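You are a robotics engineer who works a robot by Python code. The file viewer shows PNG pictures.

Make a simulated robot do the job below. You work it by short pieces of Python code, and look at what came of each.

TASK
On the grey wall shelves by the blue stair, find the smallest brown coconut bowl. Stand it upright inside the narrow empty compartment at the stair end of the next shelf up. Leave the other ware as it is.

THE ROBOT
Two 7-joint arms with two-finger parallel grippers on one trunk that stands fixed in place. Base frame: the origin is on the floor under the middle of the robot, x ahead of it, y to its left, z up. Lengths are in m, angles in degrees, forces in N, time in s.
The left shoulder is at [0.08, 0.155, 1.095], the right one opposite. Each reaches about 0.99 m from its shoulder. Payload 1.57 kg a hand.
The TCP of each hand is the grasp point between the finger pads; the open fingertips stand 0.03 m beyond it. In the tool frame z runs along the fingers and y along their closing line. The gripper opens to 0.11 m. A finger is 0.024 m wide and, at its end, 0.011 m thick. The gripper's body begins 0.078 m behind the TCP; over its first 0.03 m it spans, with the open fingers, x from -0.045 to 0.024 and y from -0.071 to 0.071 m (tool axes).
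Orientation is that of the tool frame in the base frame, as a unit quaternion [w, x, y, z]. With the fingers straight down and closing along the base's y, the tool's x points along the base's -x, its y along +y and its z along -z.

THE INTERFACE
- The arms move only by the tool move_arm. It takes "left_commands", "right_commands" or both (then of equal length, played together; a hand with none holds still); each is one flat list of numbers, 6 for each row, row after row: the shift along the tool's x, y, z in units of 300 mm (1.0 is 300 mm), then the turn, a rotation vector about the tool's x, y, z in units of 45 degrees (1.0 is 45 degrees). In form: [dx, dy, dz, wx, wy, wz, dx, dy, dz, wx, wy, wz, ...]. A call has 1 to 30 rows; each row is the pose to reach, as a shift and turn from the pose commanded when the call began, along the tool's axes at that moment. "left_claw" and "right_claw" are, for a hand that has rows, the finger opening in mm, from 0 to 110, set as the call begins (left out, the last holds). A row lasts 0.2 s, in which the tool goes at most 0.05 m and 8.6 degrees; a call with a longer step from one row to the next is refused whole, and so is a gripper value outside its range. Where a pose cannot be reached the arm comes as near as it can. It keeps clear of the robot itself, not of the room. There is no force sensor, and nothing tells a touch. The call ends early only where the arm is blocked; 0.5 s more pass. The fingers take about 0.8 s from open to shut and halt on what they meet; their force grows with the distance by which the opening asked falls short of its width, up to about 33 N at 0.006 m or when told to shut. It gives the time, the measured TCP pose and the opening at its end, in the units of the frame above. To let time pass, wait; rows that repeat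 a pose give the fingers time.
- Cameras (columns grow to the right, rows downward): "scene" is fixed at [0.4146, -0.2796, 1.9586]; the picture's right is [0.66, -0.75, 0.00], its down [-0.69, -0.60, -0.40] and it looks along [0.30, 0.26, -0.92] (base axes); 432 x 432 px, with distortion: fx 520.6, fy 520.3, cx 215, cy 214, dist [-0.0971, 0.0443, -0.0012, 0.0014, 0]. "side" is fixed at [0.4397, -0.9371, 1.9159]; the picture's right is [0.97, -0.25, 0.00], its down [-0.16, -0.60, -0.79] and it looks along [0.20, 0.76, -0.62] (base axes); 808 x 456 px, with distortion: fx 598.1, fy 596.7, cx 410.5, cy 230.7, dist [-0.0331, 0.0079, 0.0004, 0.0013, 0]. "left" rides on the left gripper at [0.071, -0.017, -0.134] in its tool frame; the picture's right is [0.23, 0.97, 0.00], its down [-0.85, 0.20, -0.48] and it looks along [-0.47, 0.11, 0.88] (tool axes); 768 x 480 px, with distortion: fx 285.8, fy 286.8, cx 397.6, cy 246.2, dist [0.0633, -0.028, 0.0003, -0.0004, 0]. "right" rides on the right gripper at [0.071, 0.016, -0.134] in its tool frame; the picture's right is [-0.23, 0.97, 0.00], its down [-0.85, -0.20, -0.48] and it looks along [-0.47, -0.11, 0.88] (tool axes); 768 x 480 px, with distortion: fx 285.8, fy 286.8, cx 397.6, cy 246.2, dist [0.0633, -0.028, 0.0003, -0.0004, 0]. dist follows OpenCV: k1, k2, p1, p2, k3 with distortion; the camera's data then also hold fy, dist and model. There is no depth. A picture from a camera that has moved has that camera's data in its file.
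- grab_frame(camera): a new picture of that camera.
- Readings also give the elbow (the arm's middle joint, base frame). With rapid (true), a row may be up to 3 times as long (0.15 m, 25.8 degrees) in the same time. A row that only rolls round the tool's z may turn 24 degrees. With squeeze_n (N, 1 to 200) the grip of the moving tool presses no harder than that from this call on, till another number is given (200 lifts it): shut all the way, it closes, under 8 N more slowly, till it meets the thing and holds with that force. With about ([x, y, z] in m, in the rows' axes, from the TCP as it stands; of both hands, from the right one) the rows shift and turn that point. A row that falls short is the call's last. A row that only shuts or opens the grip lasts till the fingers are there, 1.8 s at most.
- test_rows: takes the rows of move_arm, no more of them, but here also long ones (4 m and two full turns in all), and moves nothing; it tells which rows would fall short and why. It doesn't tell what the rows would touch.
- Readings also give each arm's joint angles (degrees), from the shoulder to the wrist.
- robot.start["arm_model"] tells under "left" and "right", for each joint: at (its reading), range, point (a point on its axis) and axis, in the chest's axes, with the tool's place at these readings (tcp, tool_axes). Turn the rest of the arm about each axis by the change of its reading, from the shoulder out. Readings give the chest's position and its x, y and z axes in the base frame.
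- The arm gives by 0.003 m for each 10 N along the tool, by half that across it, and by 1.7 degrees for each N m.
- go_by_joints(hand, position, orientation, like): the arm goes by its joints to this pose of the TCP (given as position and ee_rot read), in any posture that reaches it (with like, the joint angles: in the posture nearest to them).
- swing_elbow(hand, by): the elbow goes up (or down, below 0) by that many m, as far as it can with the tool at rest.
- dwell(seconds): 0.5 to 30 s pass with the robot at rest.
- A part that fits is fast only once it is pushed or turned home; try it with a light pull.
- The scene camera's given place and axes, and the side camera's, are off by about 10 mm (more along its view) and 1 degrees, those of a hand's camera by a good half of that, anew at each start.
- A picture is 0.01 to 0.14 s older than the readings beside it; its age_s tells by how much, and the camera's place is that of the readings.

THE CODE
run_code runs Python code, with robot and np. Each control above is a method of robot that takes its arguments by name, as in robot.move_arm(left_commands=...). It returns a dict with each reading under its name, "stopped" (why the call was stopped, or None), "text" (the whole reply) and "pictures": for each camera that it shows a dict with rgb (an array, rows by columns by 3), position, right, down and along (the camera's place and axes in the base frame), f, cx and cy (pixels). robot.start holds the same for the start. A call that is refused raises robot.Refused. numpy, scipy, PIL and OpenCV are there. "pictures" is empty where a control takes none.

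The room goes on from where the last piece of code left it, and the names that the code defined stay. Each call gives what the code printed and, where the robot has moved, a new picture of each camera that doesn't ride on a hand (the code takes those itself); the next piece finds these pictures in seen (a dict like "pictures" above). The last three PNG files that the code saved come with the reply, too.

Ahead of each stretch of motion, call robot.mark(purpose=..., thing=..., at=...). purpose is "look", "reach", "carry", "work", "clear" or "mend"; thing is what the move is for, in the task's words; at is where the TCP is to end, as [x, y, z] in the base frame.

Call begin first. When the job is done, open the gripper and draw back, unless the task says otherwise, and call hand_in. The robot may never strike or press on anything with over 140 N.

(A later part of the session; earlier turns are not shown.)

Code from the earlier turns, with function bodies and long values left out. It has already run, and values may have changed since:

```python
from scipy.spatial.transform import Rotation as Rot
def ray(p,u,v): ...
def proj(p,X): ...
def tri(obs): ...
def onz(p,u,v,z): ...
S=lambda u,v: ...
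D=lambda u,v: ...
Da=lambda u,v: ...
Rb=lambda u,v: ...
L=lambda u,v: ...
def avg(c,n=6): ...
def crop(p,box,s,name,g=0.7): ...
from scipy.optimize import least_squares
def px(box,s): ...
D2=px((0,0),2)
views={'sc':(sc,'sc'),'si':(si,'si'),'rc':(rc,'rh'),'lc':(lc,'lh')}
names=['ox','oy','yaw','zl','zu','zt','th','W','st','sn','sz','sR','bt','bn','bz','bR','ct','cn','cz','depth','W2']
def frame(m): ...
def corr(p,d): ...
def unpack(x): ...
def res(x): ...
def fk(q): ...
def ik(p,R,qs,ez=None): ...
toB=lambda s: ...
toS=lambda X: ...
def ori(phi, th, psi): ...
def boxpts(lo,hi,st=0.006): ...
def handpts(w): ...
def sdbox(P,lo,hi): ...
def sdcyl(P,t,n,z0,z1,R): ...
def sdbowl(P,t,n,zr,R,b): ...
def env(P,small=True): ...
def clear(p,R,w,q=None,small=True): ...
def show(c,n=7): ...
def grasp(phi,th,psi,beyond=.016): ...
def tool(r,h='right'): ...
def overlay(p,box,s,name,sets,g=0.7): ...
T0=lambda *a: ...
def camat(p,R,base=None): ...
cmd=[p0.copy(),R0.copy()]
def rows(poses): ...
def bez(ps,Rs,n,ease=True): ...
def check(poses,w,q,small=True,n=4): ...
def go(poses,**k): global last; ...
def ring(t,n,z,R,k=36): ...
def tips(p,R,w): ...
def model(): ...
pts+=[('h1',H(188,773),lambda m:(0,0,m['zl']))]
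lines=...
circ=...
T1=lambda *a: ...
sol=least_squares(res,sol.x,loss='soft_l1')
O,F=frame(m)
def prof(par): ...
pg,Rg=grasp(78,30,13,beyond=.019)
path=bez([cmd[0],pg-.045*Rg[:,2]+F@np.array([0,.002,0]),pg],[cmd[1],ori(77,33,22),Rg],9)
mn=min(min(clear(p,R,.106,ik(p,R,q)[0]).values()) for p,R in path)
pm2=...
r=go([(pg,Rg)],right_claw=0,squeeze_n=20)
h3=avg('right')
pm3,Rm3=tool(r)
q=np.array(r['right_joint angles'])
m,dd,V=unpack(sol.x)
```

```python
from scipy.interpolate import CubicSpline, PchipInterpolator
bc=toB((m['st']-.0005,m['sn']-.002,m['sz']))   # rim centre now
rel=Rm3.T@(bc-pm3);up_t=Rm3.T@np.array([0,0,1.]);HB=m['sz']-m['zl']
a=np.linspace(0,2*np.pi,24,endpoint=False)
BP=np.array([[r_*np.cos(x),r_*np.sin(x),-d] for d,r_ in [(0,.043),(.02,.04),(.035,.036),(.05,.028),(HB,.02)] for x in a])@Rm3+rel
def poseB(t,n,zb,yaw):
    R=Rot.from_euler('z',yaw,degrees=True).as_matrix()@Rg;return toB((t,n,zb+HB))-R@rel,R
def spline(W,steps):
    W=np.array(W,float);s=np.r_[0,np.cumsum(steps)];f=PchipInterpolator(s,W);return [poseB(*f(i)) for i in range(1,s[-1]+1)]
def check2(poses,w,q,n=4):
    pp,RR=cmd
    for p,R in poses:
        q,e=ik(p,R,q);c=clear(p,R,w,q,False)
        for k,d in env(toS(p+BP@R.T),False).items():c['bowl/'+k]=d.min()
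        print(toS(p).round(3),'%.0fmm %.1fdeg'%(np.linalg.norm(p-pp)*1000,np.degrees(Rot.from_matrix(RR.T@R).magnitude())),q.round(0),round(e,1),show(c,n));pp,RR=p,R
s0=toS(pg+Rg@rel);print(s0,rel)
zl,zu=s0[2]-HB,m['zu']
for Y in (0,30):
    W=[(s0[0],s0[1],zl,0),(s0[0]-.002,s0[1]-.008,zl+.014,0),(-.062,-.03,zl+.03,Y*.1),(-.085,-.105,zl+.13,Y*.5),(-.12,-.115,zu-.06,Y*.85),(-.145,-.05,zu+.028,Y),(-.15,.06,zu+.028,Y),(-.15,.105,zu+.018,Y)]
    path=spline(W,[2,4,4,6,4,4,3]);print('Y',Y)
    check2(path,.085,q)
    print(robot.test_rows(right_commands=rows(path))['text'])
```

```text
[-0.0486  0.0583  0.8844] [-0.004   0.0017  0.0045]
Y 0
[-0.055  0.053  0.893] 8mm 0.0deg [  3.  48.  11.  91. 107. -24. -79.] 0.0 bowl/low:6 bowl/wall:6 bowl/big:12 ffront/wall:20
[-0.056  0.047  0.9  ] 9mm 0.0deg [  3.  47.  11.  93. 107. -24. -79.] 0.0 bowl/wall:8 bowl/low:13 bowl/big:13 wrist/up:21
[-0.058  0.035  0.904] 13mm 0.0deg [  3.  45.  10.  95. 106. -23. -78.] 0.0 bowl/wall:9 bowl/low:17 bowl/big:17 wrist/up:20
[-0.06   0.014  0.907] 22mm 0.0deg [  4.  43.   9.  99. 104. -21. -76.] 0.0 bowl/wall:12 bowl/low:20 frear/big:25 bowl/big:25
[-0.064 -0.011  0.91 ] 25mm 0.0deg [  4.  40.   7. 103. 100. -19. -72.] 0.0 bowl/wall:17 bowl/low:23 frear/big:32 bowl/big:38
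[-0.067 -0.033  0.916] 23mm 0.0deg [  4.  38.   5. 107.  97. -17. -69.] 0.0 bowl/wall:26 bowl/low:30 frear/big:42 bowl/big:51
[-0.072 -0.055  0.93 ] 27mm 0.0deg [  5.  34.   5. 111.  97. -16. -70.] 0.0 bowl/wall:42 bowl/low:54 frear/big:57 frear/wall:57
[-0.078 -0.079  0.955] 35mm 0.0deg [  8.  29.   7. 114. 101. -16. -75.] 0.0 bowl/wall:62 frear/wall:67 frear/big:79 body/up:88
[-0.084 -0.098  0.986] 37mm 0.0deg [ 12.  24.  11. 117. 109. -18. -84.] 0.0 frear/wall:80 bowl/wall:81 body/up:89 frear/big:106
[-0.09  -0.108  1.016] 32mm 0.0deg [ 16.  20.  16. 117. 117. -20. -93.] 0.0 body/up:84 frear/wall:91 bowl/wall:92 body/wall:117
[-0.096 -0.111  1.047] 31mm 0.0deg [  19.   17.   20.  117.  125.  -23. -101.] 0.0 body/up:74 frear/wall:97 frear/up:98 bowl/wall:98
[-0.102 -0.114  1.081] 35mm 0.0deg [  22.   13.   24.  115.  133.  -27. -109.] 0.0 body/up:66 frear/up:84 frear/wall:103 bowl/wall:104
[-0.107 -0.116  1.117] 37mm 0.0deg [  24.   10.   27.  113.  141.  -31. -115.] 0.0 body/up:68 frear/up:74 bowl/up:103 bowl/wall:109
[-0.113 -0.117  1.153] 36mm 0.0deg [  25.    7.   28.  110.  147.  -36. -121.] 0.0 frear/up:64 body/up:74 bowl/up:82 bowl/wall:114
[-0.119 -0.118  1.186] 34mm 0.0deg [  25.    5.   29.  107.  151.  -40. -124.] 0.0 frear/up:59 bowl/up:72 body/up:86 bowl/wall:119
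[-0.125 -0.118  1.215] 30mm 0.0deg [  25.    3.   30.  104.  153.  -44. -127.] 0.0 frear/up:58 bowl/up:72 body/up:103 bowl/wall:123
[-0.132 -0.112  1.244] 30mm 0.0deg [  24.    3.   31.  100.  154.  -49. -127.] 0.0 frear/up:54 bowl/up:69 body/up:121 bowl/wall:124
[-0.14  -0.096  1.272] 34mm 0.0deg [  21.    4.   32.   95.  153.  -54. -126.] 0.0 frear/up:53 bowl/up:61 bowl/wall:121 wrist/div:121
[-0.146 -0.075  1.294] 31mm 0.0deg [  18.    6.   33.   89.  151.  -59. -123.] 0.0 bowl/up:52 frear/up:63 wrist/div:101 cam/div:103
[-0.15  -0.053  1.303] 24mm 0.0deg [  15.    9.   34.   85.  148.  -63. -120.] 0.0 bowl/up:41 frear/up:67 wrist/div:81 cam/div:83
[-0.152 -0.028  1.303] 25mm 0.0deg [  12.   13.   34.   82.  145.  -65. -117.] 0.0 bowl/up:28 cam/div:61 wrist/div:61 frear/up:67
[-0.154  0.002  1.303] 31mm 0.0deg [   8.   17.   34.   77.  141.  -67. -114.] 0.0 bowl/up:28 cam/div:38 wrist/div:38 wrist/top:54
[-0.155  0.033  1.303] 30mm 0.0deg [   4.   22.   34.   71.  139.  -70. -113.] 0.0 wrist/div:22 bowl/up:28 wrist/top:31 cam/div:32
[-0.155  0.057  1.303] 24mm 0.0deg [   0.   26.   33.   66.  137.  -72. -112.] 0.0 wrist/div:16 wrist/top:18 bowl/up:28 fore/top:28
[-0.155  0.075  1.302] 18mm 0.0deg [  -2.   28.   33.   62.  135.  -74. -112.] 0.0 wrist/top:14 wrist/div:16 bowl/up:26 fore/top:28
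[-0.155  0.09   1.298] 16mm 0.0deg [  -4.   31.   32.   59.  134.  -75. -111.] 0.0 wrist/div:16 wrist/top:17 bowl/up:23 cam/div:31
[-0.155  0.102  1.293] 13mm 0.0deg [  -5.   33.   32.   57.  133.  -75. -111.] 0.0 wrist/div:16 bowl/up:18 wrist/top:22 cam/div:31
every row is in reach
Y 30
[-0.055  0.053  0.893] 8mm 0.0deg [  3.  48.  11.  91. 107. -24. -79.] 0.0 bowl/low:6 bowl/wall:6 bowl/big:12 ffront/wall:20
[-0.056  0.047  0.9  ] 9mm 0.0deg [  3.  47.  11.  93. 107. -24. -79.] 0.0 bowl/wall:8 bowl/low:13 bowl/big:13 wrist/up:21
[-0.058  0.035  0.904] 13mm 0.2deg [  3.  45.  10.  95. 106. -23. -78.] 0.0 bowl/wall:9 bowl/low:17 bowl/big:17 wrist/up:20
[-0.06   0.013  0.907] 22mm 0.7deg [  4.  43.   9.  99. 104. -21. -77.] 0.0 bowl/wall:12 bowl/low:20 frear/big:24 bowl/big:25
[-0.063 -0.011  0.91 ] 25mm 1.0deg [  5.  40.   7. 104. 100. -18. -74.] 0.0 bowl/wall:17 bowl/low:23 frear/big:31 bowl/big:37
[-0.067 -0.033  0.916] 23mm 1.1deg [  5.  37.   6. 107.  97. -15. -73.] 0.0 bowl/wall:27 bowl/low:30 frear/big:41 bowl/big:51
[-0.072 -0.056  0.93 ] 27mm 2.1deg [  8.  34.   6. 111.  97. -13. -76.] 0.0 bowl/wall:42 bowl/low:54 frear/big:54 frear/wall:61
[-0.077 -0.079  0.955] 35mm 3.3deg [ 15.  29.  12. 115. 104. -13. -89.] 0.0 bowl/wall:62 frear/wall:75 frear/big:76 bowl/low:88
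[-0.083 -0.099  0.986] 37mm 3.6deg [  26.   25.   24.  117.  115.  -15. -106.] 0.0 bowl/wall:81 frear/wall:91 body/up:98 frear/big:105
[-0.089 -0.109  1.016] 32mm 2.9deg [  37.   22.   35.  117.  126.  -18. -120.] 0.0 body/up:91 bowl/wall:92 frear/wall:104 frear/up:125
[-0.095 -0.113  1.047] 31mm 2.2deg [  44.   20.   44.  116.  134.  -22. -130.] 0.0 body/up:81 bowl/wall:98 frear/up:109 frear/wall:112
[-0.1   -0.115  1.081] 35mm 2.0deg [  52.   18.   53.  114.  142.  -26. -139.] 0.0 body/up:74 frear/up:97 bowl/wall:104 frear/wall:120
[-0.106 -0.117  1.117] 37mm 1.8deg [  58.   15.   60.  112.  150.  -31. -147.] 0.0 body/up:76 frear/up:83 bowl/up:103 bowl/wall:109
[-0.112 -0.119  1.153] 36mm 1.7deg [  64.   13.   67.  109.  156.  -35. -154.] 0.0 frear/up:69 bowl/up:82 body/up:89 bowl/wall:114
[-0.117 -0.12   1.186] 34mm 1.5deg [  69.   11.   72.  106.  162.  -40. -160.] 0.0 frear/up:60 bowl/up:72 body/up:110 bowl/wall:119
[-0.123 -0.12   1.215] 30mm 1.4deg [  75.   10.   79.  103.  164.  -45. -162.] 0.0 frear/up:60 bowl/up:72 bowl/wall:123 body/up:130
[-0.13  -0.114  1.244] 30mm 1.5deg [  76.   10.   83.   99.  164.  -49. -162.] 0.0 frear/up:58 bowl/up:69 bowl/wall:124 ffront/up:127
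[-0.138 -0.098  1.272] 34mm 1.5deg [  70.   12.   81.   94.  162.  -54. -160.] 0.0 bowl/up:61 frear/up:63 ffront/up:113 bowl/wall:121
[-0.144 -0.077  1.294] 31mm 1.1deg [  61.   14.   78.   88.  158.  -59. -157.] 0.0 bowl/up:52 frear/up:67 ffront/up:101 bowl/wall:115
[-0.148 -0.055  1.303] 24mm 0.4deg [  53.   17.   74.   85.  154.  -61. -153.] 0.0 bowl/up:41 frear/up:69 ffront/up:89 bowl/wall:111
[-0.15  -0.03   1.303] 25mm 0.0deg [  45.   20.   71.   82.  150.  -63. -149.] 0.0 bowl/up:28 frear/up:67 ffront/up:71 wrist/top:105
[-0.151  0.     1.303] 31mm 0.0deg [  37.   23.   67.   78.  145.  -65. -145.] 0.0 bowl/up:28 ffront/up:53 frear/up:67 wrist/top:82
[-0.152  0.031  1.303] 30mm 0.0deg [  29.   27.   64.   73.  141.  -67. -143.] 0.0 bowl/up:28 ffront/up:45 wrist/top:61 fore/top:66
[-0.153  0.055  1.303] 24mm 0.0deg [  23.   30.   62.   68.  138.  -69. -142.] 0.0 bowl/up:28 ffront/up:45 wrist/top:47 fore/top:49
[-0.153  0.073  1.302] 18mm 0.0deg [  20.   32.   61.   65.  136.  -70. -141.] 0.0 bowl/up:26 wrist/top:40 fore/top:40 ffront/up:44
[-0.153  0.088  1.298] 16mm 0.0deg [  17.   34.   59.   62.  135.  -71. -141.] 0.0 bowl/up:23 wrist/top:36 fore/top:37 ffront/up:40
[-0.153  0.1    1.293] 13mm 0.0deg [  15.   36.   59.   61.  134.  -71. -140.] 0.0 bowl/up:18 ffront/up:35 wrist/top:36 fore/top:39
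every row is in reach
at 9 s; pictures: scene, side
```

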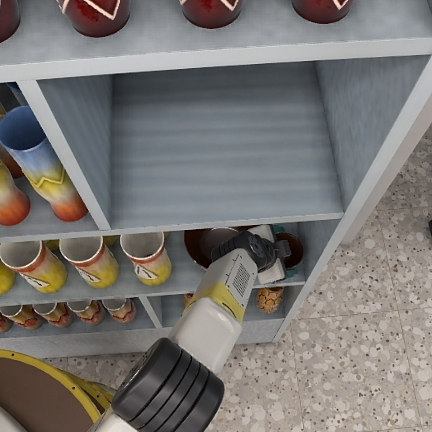

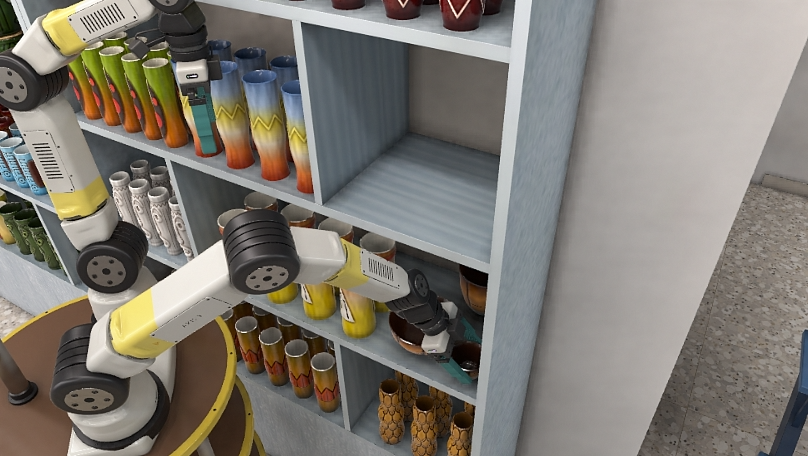

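```python
W=[(s0[0],s0[1],zl,0),(s0[0]-.002,s0[1]-.008,zl+.013,0),(s0[0]-.005,s0[1]-.024,zl+.018,0)]
path=spline(W,[2,2])
robot.mark(purpose='carry',thing='smallest brown coconut bowl',at=[float(v) for v in path[-1][0]])
r=go(path);h4=avg('right');pm4,Rm4=tool(r);q=np.array(r['right_joint angles'])
views['h4']=(h4,'rh');m,dd,V=unpack(sol.x)
overlay(h4,(280,150,520,320),5,'a.png',[(V['h4'],np.r_[pm4+BP[:24]@Rm4.T,ring(m['bt'],m['bn'],m['bz'],m['bR'])],'lime')])
crop(avg('side'),(380,280,500,400),8,'b.png')
```

```text
t: 9.7
left_position: [0.3379, 0.1066, 1.3983]
left_ee_rot: [0.0, 0.0, 1.0, -0.001]
left_gripper_width: 0.11
left_joint angles: [-5.2, -11.0, 16.9, 83.1, -5.7, 110.8, 19.9]
left_elbow: [0.0389, 0.2082, 1.483]
right_position: [0.7602, -0.1497, 0.9028]
right_ee_rot: [0.279, 0.3, 0.912, 0.031]
right_gripper_width: 0.0847
right_joint angles: [2.8, 44.4, 9.2, 96.9, 104.0, -22.3, -75.9]
right_elbow: [0.3841, -0.2032, 1.3465]
right joints allow a turn about the tool's z of: [290.0, -100.0]
chest position: [0.0832, 0.0008, 1.0941]
chest axes: [[1.0, 0.0001, -0.0029], [-0.0001, 1.0, 0.0001], [0.0029, -0.0001, 1.0]]
stopped None err mm [-0.3 -1.9 -1. ] deg [-0.08 -0.12 -0.26]
at 10 s; pictures: scene, side, a.png, b.png
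```

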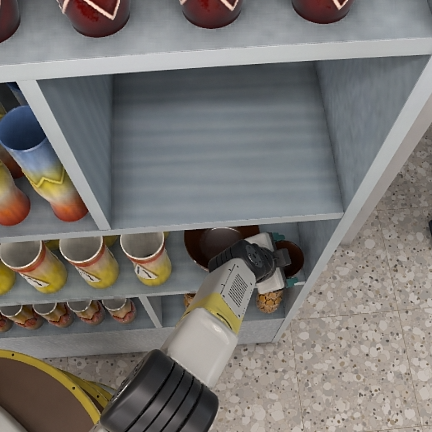

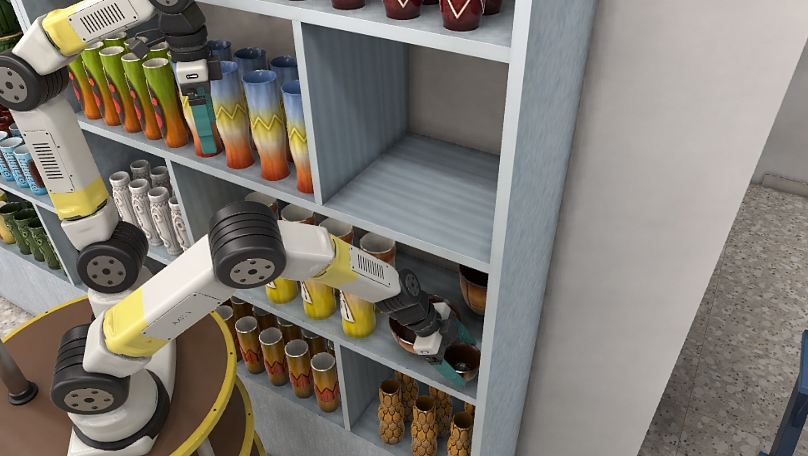

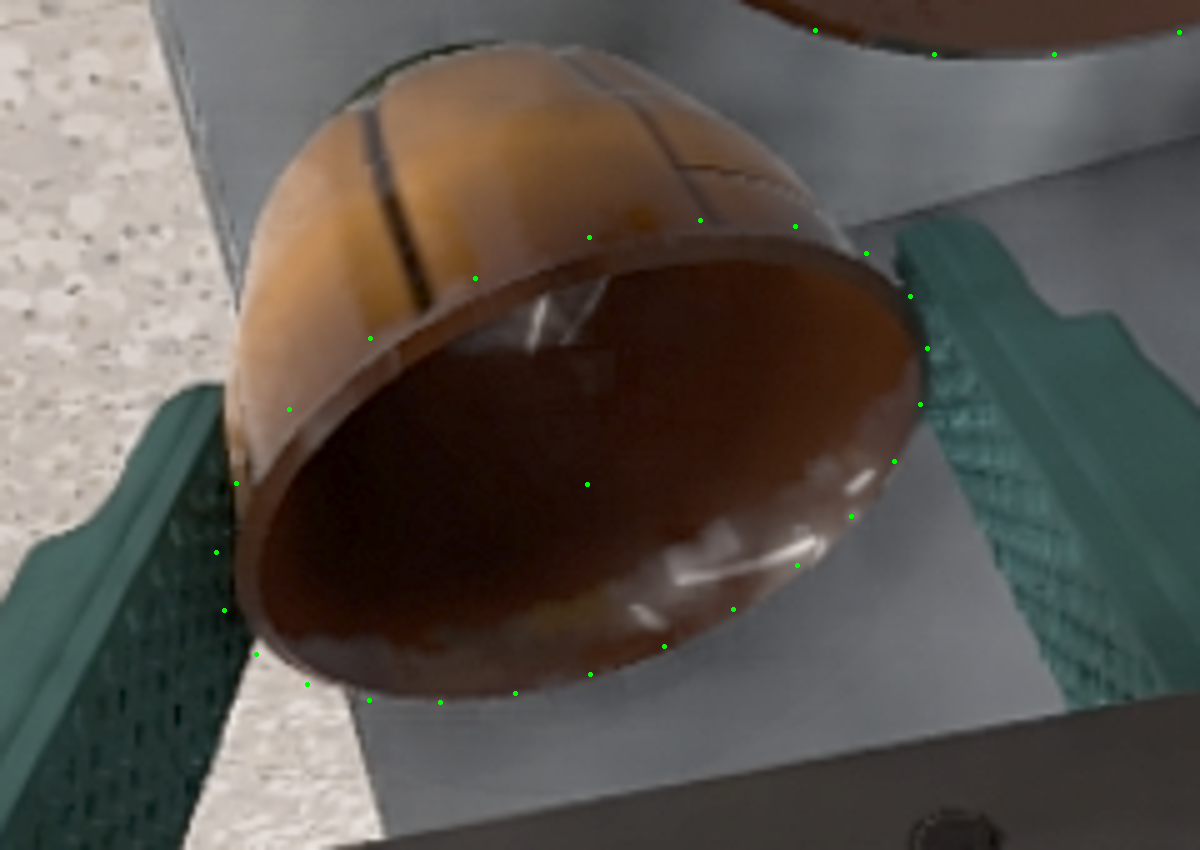

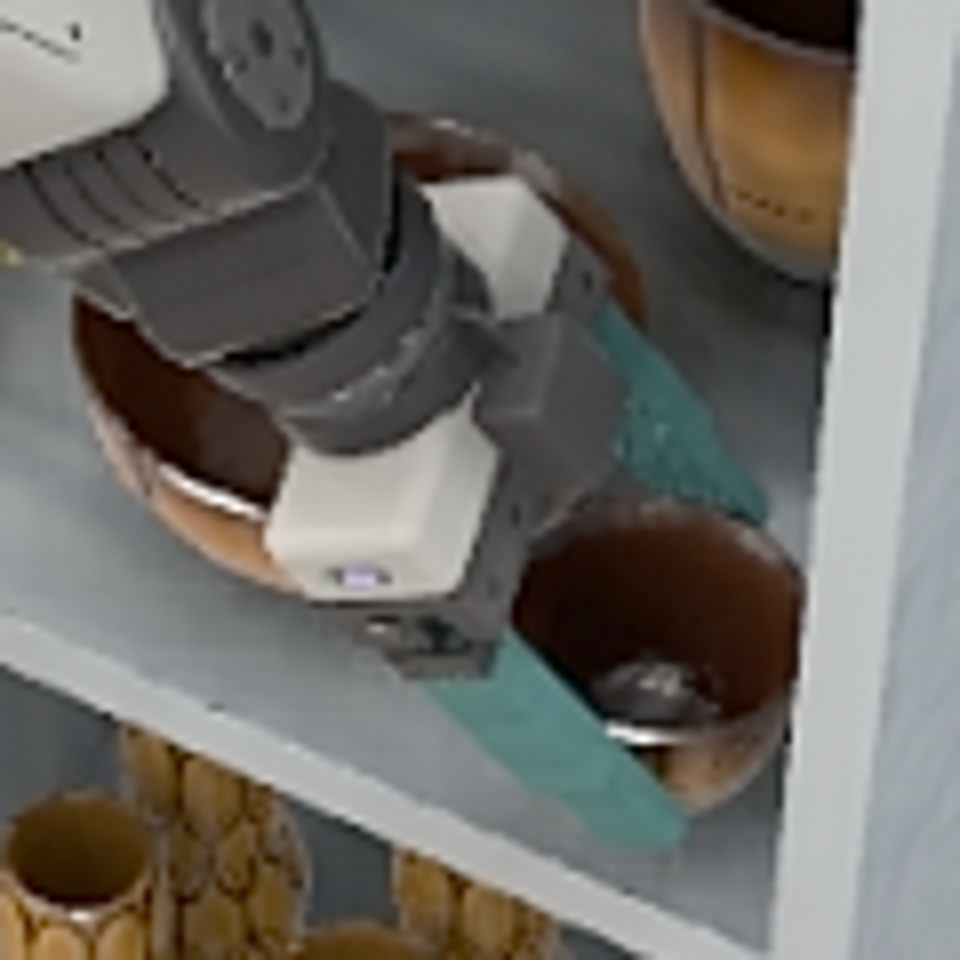

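```python
Y=35
W=[W[-1] if len(W)==3 else W[0],(-.062,-.03,zl+.03,0),(-.085,-.105,zl+.13,0),(-.125,-.115,zu-.06,3),(-.155,-.05,zu+.027,18),(-.165,.06,zu+.026,32),(-.165,.105,zu+.014,Y)]
path=spline(W,[3,4,6,4,4,3])
check2(path,.085,q)
print(robot.test_rows(right_commands=rows(path))['text'])
```

```text
[-0.061  0.009  0.905] 22mm 0.0deg [  4.  43.   8. 100. 102. -21. -74.] 0.0 bowl/wall:13 bowl/low:18 frear/big:25 bowl/big:27
[-0.064 -0.013  0.91 ] 22mm 0.0deg [  4.  40.   7. 104. 100. -19. -72.] 0.0 bowl/wall:17 bowl/low:22 frear/big:32 bowl/big:38
[-0.067 -0.033  0.916] 22mm 0.0deg [  4.  38.   5. 107.  97. -17. -69.] 0.0 bowl/wall:26 bowl/low:30 frear/big:42 bowl/big:51
[-0.072 -0.056  0.93 ] 27mm 0.0deg [  5.  34.   5. 111.  97. -16. -70.] 0.0 bowl/wall:42 bowl/low:54 frear/wall:57 frear/big:57
[-0.077 -0.079  0.955] 35mm 0.0deg [  8.  29.   7. 114. 101. -16. -75.] 0.0 bowl/wall:62 frear/wall:67 frear/big:79 body/up:88
[-0.084 -0.098  0.986] 37mm 0.0deg [ 12.  24.  11. 117. 109. -18. -84.] 0.0 frear/wall:80 bowl/wall:81 body/up:89 frear/big:107
[-0.09  -0.108  1.016] 32mm 0.0deg [ 16.  20.  16. 117. 117. -20. -93.] 0.0 body/up:84 frear/wall:91 bowl/wall:92 body/wall:117
[-0.096 -0.111  1.047] 32mm 0.1deg [  20.   17.   20.  117.  125.  -23. -101.] 0.0 body/up:74 frear/wall:98 frear/up:98 bowl/wall:99
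[-0.103 -0.114  1.081] 35mm 0.3deg [  22.   13.   24.  115.  134.  -27. -109.] 0.0 body/up:66 frear/up:84 frear/wall:105 bowl/wall:105
[-0.109 -0.116  1.117] 37mm 0.4deg [  24.   10.   27.  113.  141.  -31. -117.] 0.0 body/up:68 frear/up:74 bowl/up:103 bowl/wall:110
[-0.116 -0.117  1.153] 36mm 0.6deg [  25.    7.   29.  111.  148.  -35. -123.] 0.0 frear/up:64 body/up:76 bowl/up:81 bowl/wall:116
[-0.123 -0.118  1.186] 34mm 0.7deg [  26.    4.   30.  108.  153.  -40. -128.] 0.0 frear/up:58 bowl/up:72 body/up:88 bowl/wall:122
[-0.13  -0.118  1.215] 30mm 0.9deg [  26.    2.   30.  105.  157.  -43. -132.] 0.0 frear/up:57 bowl/up:72 body/up:106 bowl/wall:127
[-0.138 -0.112  1.243] 30mm 2.2deg [  25.    1.   31.  101.  159.  -47. -136.] 0.0 frear/up:55 bowl/up:69 body/up:125 bowl/wall:129
[-0.146 -0.097  1.272] 33mm 4.0deg [  24.    2.   32.   96.  162.  -52. -140.] 0.0 frear/up:55 bowl/up:61 ffront/up:125 bowl/wall:127
[-0.154 -0.076  1.293] 31mm 4.6deg [  23.    4.   34.   91.  163.  -55. -144.] 0.0 bowl/up:52 frear/up:63 ffront/up:110 bowl/wall:123
[-0.159 -0.055  1.302] 24mm 4.2deg [  22.    7.   35.   88.  163.  -57. -147.] 0.0 bowl/up:40 frear/up:67 ffront/up:94 wrist/top:110
[-0.162 -0.03   1.302] 25mm 3.9deg [  20.   10.   36.   84.  162.  -58. -148.] 0.0 bowl/up:27 frear/up:66 ffront/up:73 wrist/top:94
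[-0.165  0.001  1.302] 30mm 4.1deg [  17.   14.   37.   80.  160.  -59. -149.] 0.0 bowl/up:27 ffront/up:52 frear/up:66 wrist/top:75
[-0.167  0.031  1.302] 30mm 3.6deg [  14.   18.   38.   75.  158.  -61. -151.] 0.0 bowl/up:26 ffront/up:44 wrist/top:57 frear/up:65
[-0.168  0.055  1.301] 24mm 2.4deg [  11.   22.   38.   71.  156.  -63. -152.] 0.0 bowl/up:26 ffront/up:43 wrist/top:45 fore/top:52
[-0.168  0.073  1.299] 18mm 1.5deg [   9.   25.   38.   67.  155.  -64. -152.] 0.0 bowl/up:24 wrist/top:39 ffront/up:41 fore/top:44
[-0.167  0.088  1.295] 16mm 1.1deg [   8.   27.   37.   65.  154.  -64. -152.] 0.0 bowl/up:19 ffront/up:37 wrist/top:39 fore/top:42
[-0.167  0.099  1.289] 13mm 0.4deg [   6.   29.   37.   63.  153.  -64. -152.] 0.0 bowl/up:14 ffront/up:31 wrist/top:42 fore/top:44
every row is in reach
at 10 s; pictures: scene, side
```

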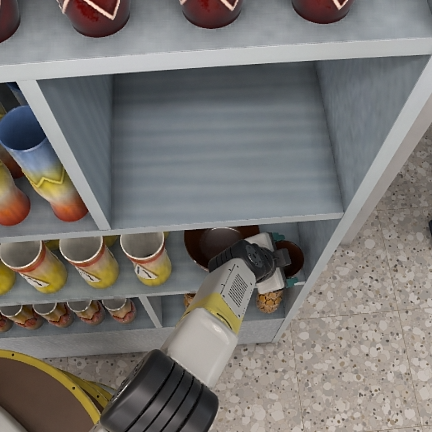

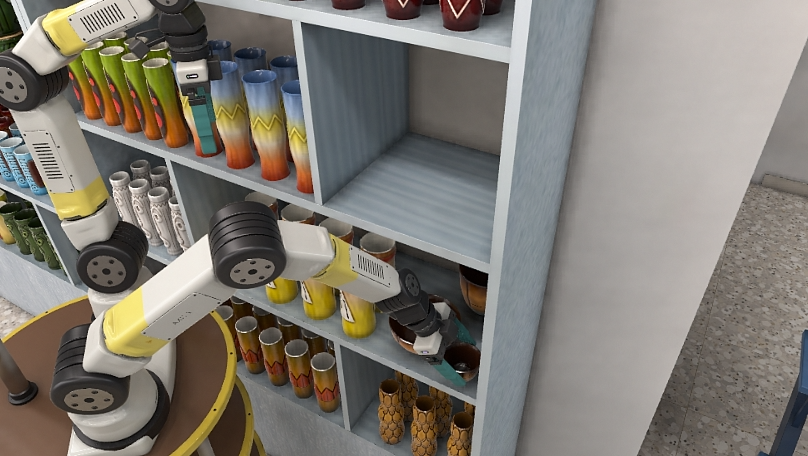

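```python
Y=30
W=[W[0],(-.062,-.03,zl+.03,0),(-.085,-.105,zl+.13,0),(-.118,-.115,zu-.06,0),(-.145,-.05,zu+.027,11),(-.155,.06,zu+.026,26),(-.155,.105,zu+.014,Y)]
path=spline(W,[3,4,6,4,4,3])
check2(path[10:],.085,q,n=3)
tt=robot.test_rows(right_commands=rows(path))['text'];print(tt)
if 'every row' in tt:
    robot.mark(purpose='carry',thing='smallest brown coconut bowl',at=[float(v) for v in path[-1][0]])
    r=go(path);h5=avg('right');pm5,Rm5=tool(r);q=np.array(r['right_joint angles'])
    views['h5']=(h5,'rh');si5=avg('side');sc5=avg('scene');m,dd,V=unpack(sol.x)
    edge=[toB((0,n,zu)) for n in np.arange(0,.35,.02)]+[toB((-n,0,zu)) for n in np.arange(0,.36,.02)]+[toB((-n,m['depth'],zu)) for n in np.arange(0,.36,.02)]
    overlay(h5,(0,0,768,480),2,'a.png',[(V['h5'],np.r_[pm5+BP[:24]@Rm5.T,edge],'lime')])
    overlay(si5,(340,110,500,270),6,'b.png',[(V['si'],np.r_[pm5+BP[:24]@Rm5.T,edge],'lime')])
    print(show(clear(pm5,Rm5,.085,q,False)))
```

```text
[-0.112 -0.117  1.153] 295mm 0.0deg [  15.    7.   18.  110.  149.  -35. -123.] 0.0 frear/up:64 body/up:74 bowl/up:81
[-0.117 -0.118  1.186] 34mm 0.0deg [  15.    5.   18.  107.  152.  -40. -126.] 0.0 frear/up:59 bowl/up:72 body/up:86
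[-0.123 -0.118  1.215] 29mm 0.0deg [  14.    3.   19.  104.  155.  -44. -128.] 0.0 frear/up:58 bowl/up:72 body/up:103
[-0.13  -0.112  1.243] 30mm 1.1deg [  14.    3.   20.  100.  156.  -48. -130.] 0.0 frear/up:54 bowl/up:69 body/up:121
[-0.138 -0.096  1.272] 33mm 2.8deg [  13.    3.   21.   95.  158.  -53. -133.] 0.0 frear/up:54 bowl/up:60 bowl/wall:119
[-0.145 -0.075  1.293] 31mm 3.6deg [  11.    5.   22.   90.  159.  -56. -136.] 0.0 bowl/up:52 frear/up:62 ffront/up:113
[-0.149 -0.054  1.302] 24mm 3.5deg [  10.    7.   24.   86.  159.  -58. -138.] 0.0 bowl/up:40 frear/up:66 ffront/up:96
[-0.153 -0.029  1.302] 25mm 3.8deg [   9.   10.   25.   83.  159.  -58. -140.] 0.0 bowl/up:27 frear/up:66 ffront/up:74
[-0.156  0.001  1.302] 30mm 4.4deg [   8.   14.   26.   79.  159.  -59. -143.] 0.0 bowl/up:27 ffront/up:53 frear/up:66
[-0.158  0.031  1.302] 30mm 4.0deg [   6.   18.   27.   74.  158.  -61. -145.] 0.0 bowl/up:26 ffront/up:44 wrist/top:53
[-0.158  0.055  1.301] 24mm 2.8deg [   4.   21.   28.   70.  157.  -62. -147.] 0.0 bowl/up:26 wrist/top:42 ffront/up:43
[-0.158  0.073  1.299] 18mm 1.8deg [   3.   24.   28.   66.  157.  -63. -148.] 0.0 bowl/up:24 wrist/top:38 ffront/up:41
[-0.158  0.088  1.295] 16mm 1.4deg [   2.   26.   28.   64.  156.  -64. -149.] 0.0 bowl/up:19 ffront/up:37 wrist/top:39
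[-0.158  0.1    1.289] 13mm 0.7deg [   1.   28.   28.   62.  156.  -64. -149.] 0.0 bowl/up:14 ffront/up:31 wrist/top:42
every row is in reach
t: 15.0
left_position: [0.3378, 0.1067, 1.3983]
left_ee_rot: [0.0, 0.0, 1.0, -0.001]
left_gripper_width: 0.11
left_joint angles: [-5.2, -11.0, 16.9, 83.1, -5.7, 110.7, 19.9]
left_elbow: [0.0389, 0.2082, 1.483]
right_position: [0.7384, -0.0285, 1.2897]
right_ee_rot: [0.258, 0.056, 0.959, 0.1]
right_gripper_width: 0.0847
right_joint angles: [9.6, 31.0, 45.6, 62.9, 143.7, -67.0, -143.2]
right_elbow: [0.3073, -0.2174, 1.4134]
right joints allow a turn about the tool's z of: [320.0, -30.0]
chest position: [0.083, 0.0009, 1.0942]
chest axes: [[1.0, 0.0, -0.0027], [0.0, 1.0, -0.0001], [0.0027, 0.0001, 1.0]]
stopped None err mm [-0.9  0.6  0.5] deg [ 0.25  0.23 -0.04]
ffront/up:32 wrist/top:40 fore/top:41 flange/top:46 frear/up:53 wrist/div:57 cam/div:62
at 15 s; pictures: scene, side, a.png, b.png
```

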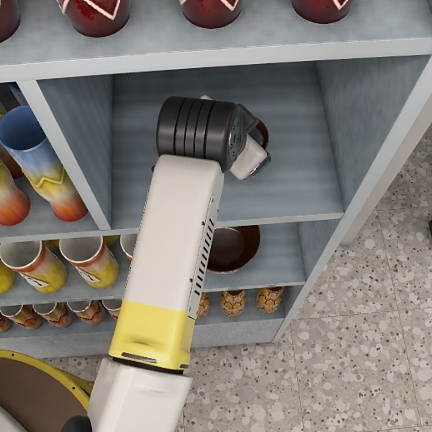

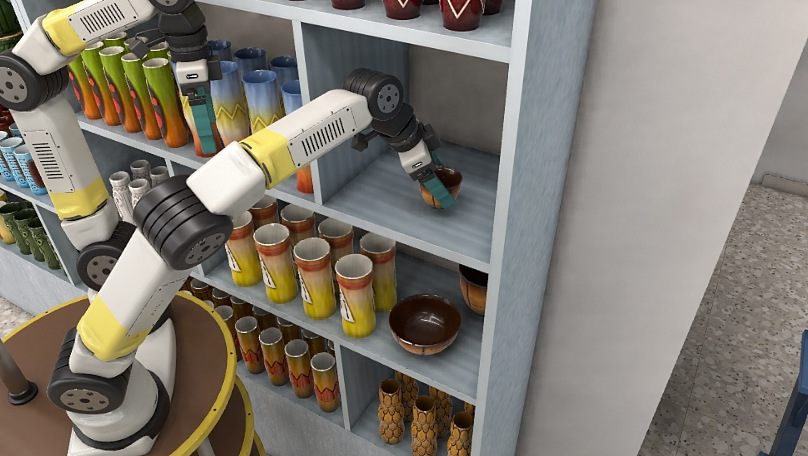

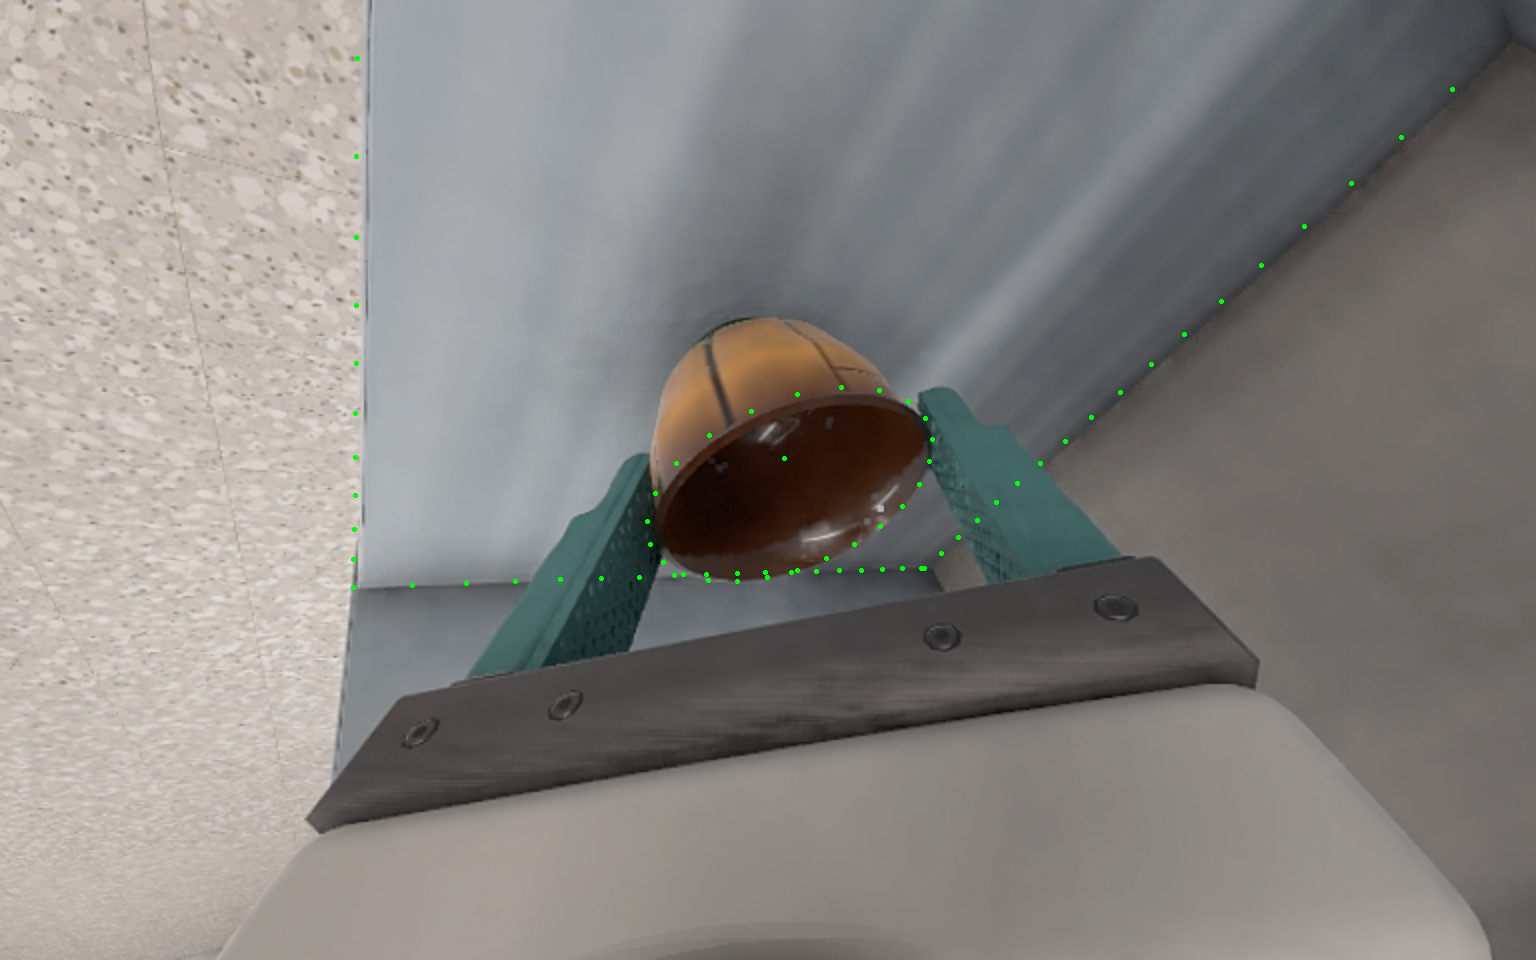

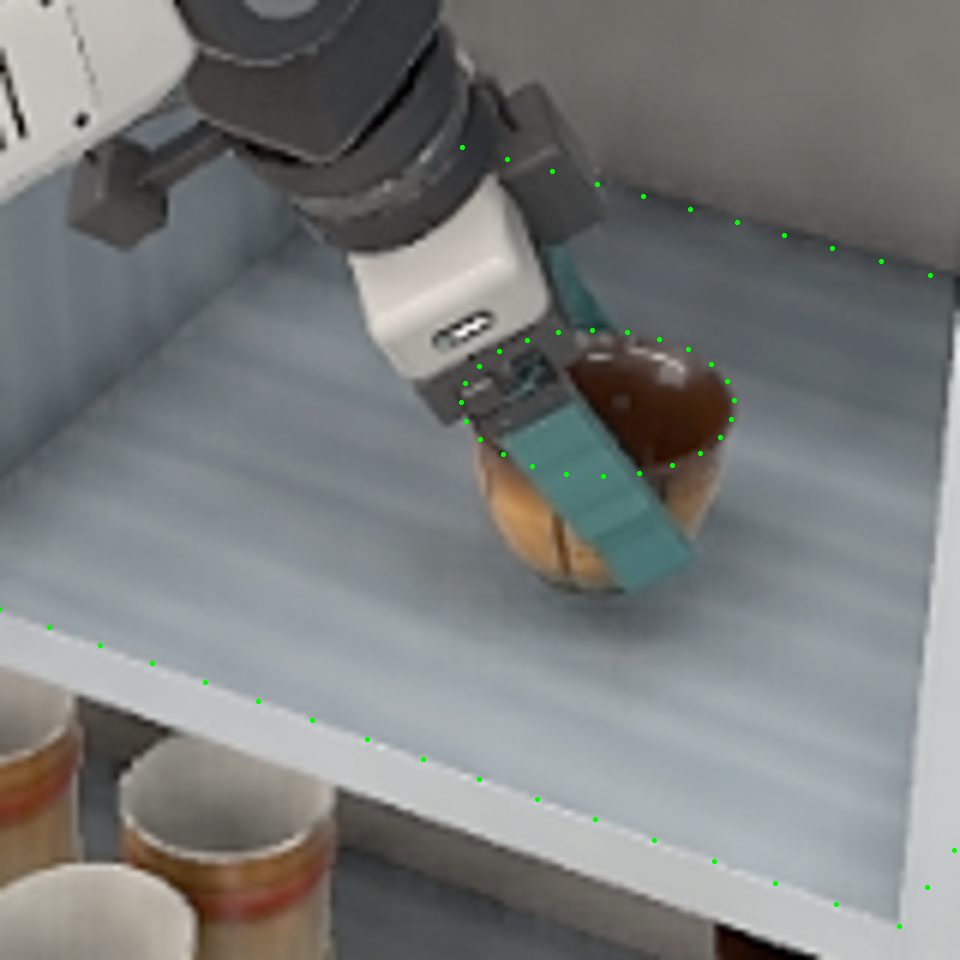

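```python
K3=px((200,80),3);K5=px((280,150),5)
pts+=[('h5',D2(359,587),lambda m:(0,0,m['zu'])),('h5',D2(931,568),lambda m:(0,m['depth'],m['zu'])),('h5',D2(1512,42),lambda m:(-m['W'],m['depth'],m['zu']))]
lines+=[('h5',D2(369,5),lambda m:((0,0,m['zu']),(1,0,0))),('h5',D2(365,300),lambda m:((0,0,m['zu']),(1,0,0))),('h5',D2(1060,452),lambda m:((0,m['depth'],m['zu']),(1,0,0))),
('h2',K3(98,2),lambda m:((0,0,m['zl']),(1,0,0))),('h2',K3(300,448),lambda m:((0,0,m['zl']),(1,0,0))),('h2',K3(1255,250),lambda m:((0,0,m['zl']),(0,1,0))),('h2',K3(366,491),lambda m:((0,0,m['zl']),(0,1,0)))]
circ+=[('h2',[K3(*q_) for q_ in [(385,560),(500,632),(640,604),(770,510),(804,425),(700,350),(560,378),(440,447)]],'s'),('h2',[K3(*q_) for q_ in [(730,330),(192,2),(400,215),(1000,270),(1258,120)]],'b')]
sol2=least_squares(res,sol.x,loss='soft_l1');m2,dd2,V2=unpack(sol2.x)
cov=np.linalg.inv(sol2.jac.T@sol2.jac)
print({k:(round(float(m2[k]),4),round(float(cov[i,i]**.5),4)) for i,k in enumerate(names)});print(dd2['rh'])
print('grip height above lower shelf',pm3[2]-m2['zl'],pm2[2]-m2['zl'],'now above upper',pm5[2]-m2['zu'])
```

```text
{'ox': (0.7813, 0.0008), 'oy': (-0.2118, 0.0006), 'yaw': (-0.788, 0.002), 'zl': (0.8236, 0.0008), 'zu': (1.2138, 0.0008), 'zt': (1.5842, 0.0016), 'th': (0.0231, 0.0012), 'W': (0.3654, 0.0013), 'st': (-0.0494, 0.0007), 'sn': (0.0582, 0.0004), 'sz': (0.8839, 0.0006), 'sR': (0.0425, 0.0002), 'bt': (-0.1823, 0.0007), 'bn': (0.0982, 0.0006), 'bz': (0.8939, 0.0007), 'bR': (0.084, 0.0004), 'ct': (-0.3413, 0.0014), 'cn': (0.0491, 0.0031), 'cz': (1.0244, 0.0049), 'depth': (0.3504, 0.0016), 'W2': (0.8082, 0.0036)}
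[ 0.0018 -0.0007 -0.0096  0.0067  0.002   0.0026]
grip height above lower shelf 0.06360770553767015 0.0621077055376702 now above upper 0.07589981941519452
at 15 s; pictures: none, as the robot has not moved
```

```python
m,dd,V=m2,dd2,V2;sol=sol2;O,F=frame(m)
pa,Ra=cmd[0].copy(),cmd[1].copy()
path=[(pa-np.array([0,0,d]),Ra) for d in(.007,.0115,.0135)]
robot.mark(purpose='carry',thing='smallest brown coconut bowl',at=[float(v) for v in path[-1][0]])
r=go(path);h6=avg('right');pm6,Rm6=tool(r);q=np.array(r['right_joint angles'])
print(pm6[2]-m['zu'])
crop(h6,(280,130,520,320),5,'a.png');crop(h5,(280,130,520,320),5,'b.png');crop(avg('side'),(390,150,490,240),8,'c.png')
```

```text
t: 15.8
left_position: [0.3379, 0.1067, 1.3983]
left_ee_rot: [0.0, 0.0, 1.0, -0.001]
left_gripper_width: 0.11
left_joint angles: [-5.2, -11.0, 16.9, 83.1, -5.7, 110.7, 19.9]
left_elbow: [0.0411, 0.2112, 1.4829]
right_position: [0.7365, -0.0273, 1.2756]
right_ee_rot: [0.26, 0.057, 0.959, 0.1]
right_gripper_width: 0.0847
right_joint angles: [10.7, 30.6, 45.8, 65.9, 143.6, -64.5, -142.4]
right_elbow: [0.303, -0.221, 1.4148]
right joints allow a turn about the tool's z of: [320.0, -30.0]
chest position: [0.0829, 0.001, 1.0942]
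chest axes: [[1.0, 0.0, -0.0026], [0.0, 1.0, -0.0001], [0.0026, 0.0001, 1.0]]
stopped None err mm [-2.8  1.8 -0.1] deg [ 0.27 -0.    0.04]
0.061799819415194523
at 16 s; pictures: scene, side, a.png, b.png, c.png
```

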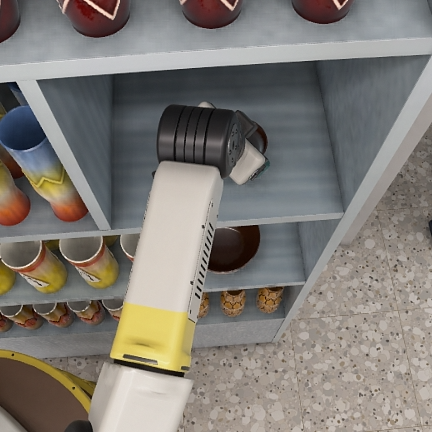

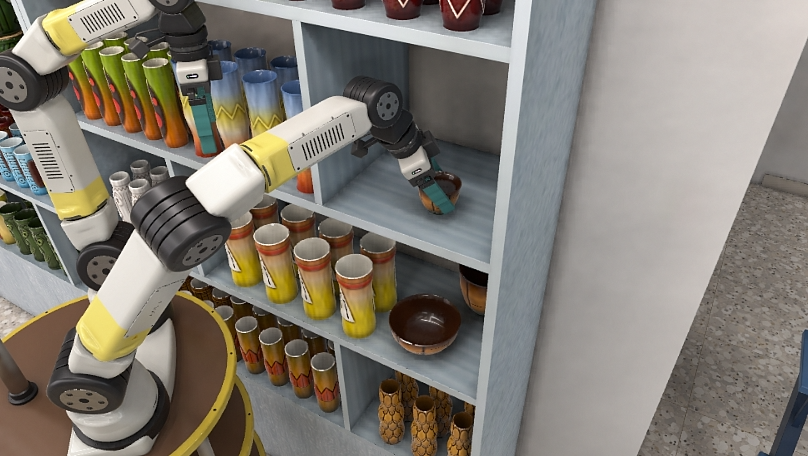

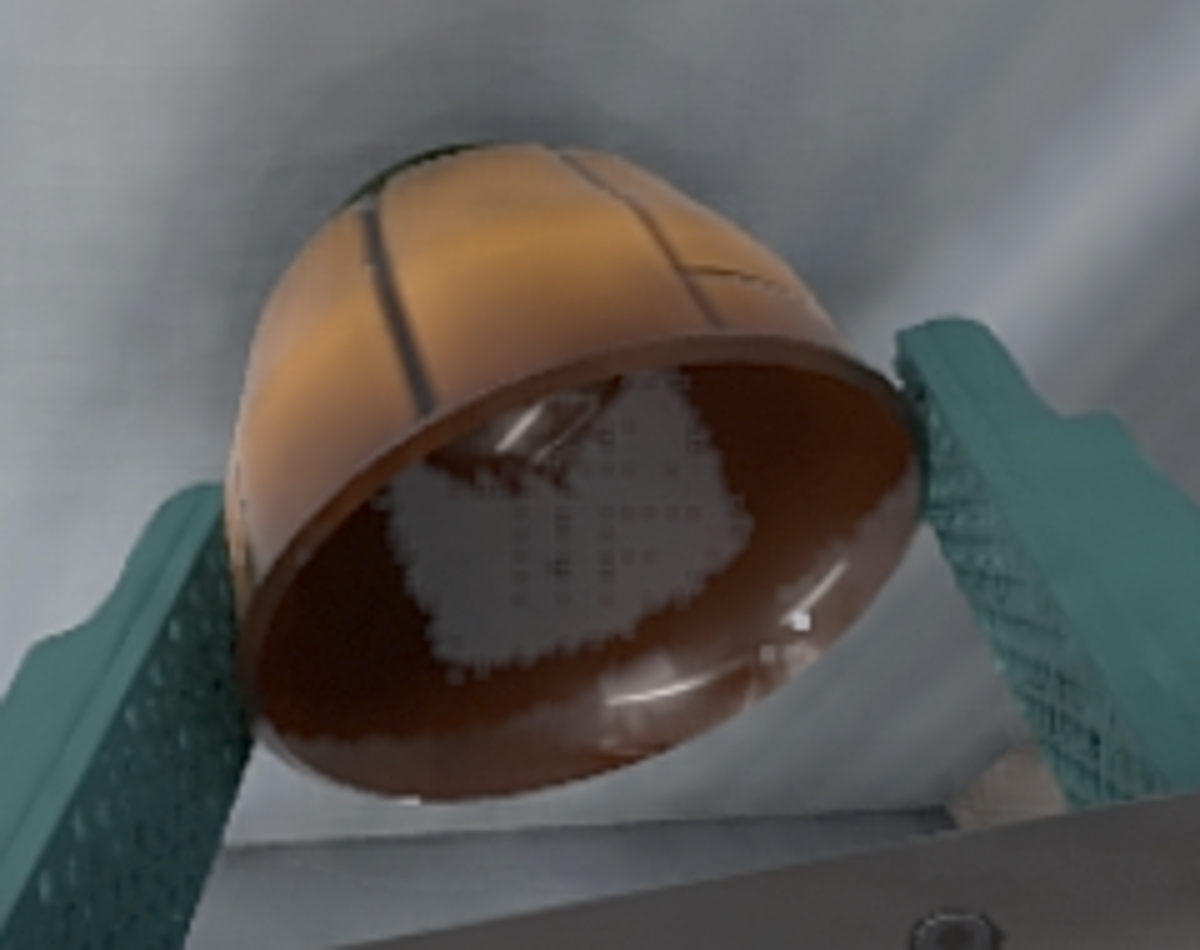

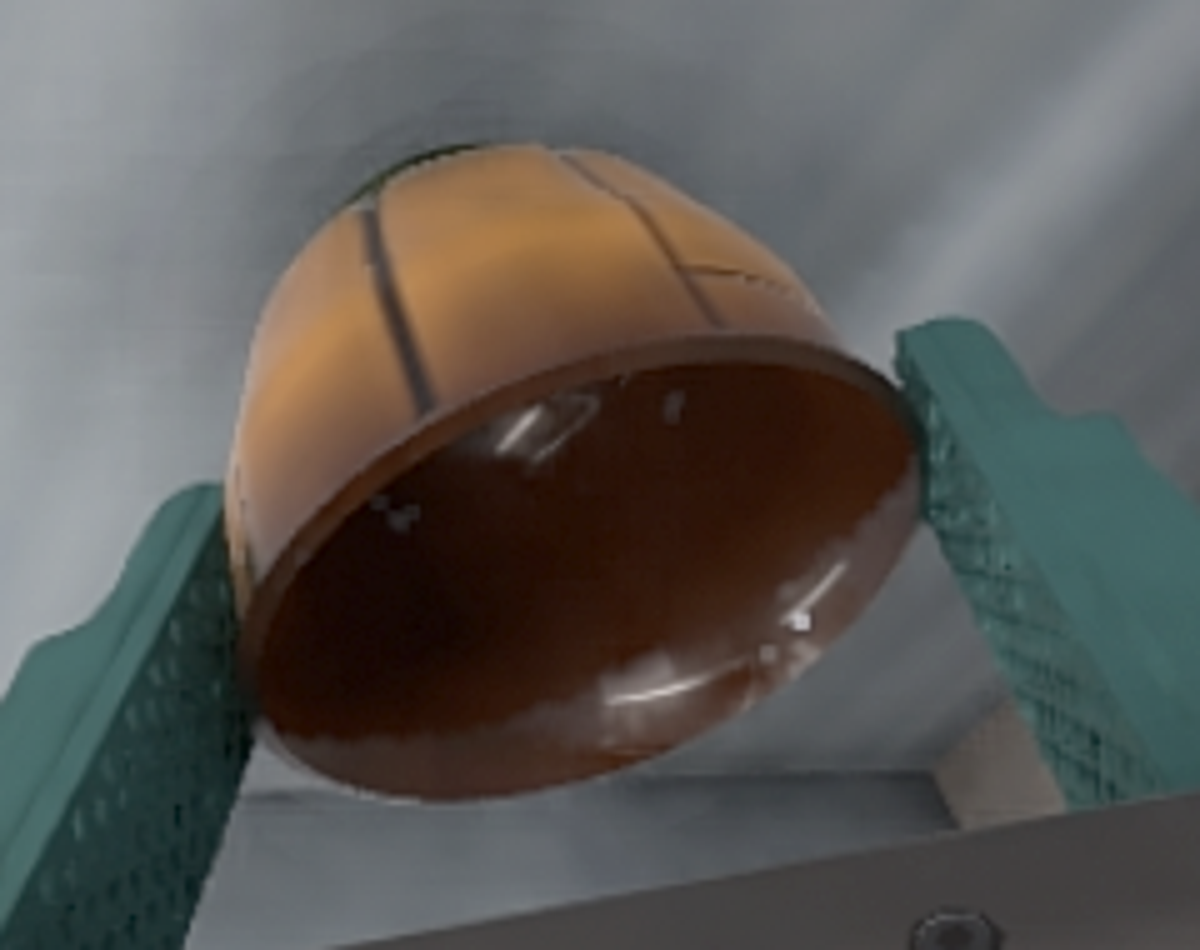

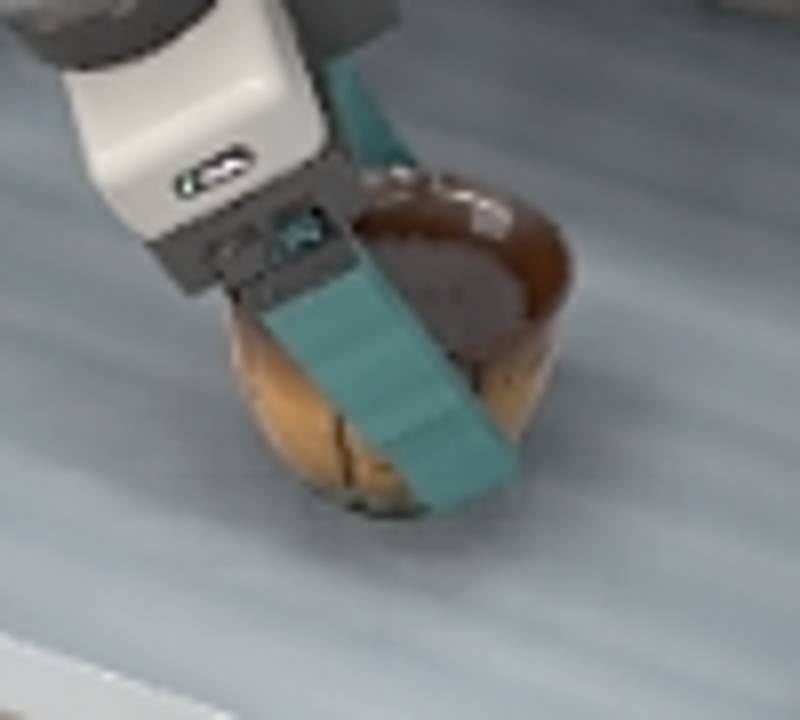

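```python
bs=toS(pm6+Rm6@rel);print('bowl',bs)
m.update(st=bs[0],sn=bs[1],sz=m['zu']+.061)
pa,Ra=cmd[0].copy(),cmd[1].copy()
av=F@np.array([np.sin(np.radians(48)),np.cos(np.radians(48)),0])
s=toS(pa)
pend=toB((-.20,-.13,s[2]+.035))
out=bez([pa,pa-.075*av+[0,0,.03],toB((-.205,-.03,s[2]+.035)),pend],[Ra]*4,10)
check(out,.106,q,n=5)
print(robot.test_rows(right_commands=rows(out))['text'])
robot.mark(purpose='clear',thing='smallest brown coconut bowl',at=[float(v) for v in pa])
r=go([(pa,Ra)],right_claw=106)
h7=avg('right');crop(h7,(280,130,520,320),5,'a.png')
```

```text
bowl [-0.1595  0.1037  1.2741]
[-0.168  0.09   1.281] 13mm 0.0deg [  12.   29.   46.   68.  144.  -64. -142.] frear/small:9 ffront/small:12 ffront/up:21 frear/up:47 wrist/top:54
[-0.179  0.076  1.287] 19mm 0.0deg [  14.   26.   47.   71.  146.  -63. -142.] frear/small:8 ffront/small:14 ffront/up:28 wrist/div:47 wrist/top:54
[-0.19   0.056  1.294] 23mm 0.0deg [  17.   23.   48.   75.  149.  -62. -143.] frear/small:14 ffront/small:27 ffront/up:34 wrist/div:46 cam/div:53
[-0.198  0.032  1.3  ] 26mm 0.0deg [  21.   18.   50.   79.  152.  -61. -144.] frear/small:24 ffront/up:41 ffront/small:49 wrist/div:55 cam/div:62
[-0.202  0.003  1.304] 29mm 0.0deg [  26.   13.   51.   83.  158.  -60. -148.] frear/small:39 ffront/up:55 frear/up:71 wrist/div:73 body/div:74
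[-0.204 -0.028  1.308] 31mm 0.0deg [  33.    8.   53.   87.  164.  -58. -154.] frear/small:59 frear/up:75 ffront/up:77 body/div:82 frear/div:91
[-0.204 -0.059  1.309] 31mm 0.0deg [  64.    7.   81.   91.  164.  -58. -155.] frear/up:77 frear/small:82 body/div:98 ffront/up:100 frear/div:103
[-0.202 -0.089  1.31 ] 29mm 0.0deg [  83.   13.  105.   94.  156.  -60. -151.] frear/up:87 frear/small:105 frear/div:118 body/div:118 ffront/up:125
[-0.201 -0.113  1.311] 25mm 0.0deg [  90.   17.  114.   96.  152.  -62. -149.] frear/up:99 frear/small:126 frear/div:130 body/div:138 ffront/up:147
[-0.2   -0.13   1.311] 17mm 0.0deg [  94.   20.  118.   98.  150.  -64. -148.] frear/up:110 frear/div:140 frear/small:141 body/div:152 ffront/up:162
every row is in reach
t: 16.5
left_position: [0.338, 0.1066, 1.3982]
left_ee_rot: [0.0, 0.0, 1.0, -0.001]
left_gripper_width: 0.11
left_joint angles: [-5.2, -11.0, 16.9, 83.0, -5.7, 110.7, 19.9]
left_elbow: [0.0411, 0.2112, 1.4829]
right_position: [0.7385, -0.0282, 1.2761]
right_ee_rot: [0.259, 0.057, 0.959, 0.1]
right_gripper_width: 0.1055
right_joint angles: [10.7, 30.6, 45.7, 66.0, 143.6, -64.5, -142.3]
right_elbow: [0.3031, -0.2213, 1.4119]
right joints allow a turn about the tool's z of: [320.0, -30.0]
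chest position: [0.0829, 0.0009, 1.0942]
chest axes: [[1.0, 0.0, -0.0026], [0.0, 1.0, 0.0], [0.0026, 0.0, 1.0]]
stopped None err mm [-0.8  0.9  0.4] deg [0.28 0.11 0.06]
at 17 s; pictures: scene, side, a.png
```

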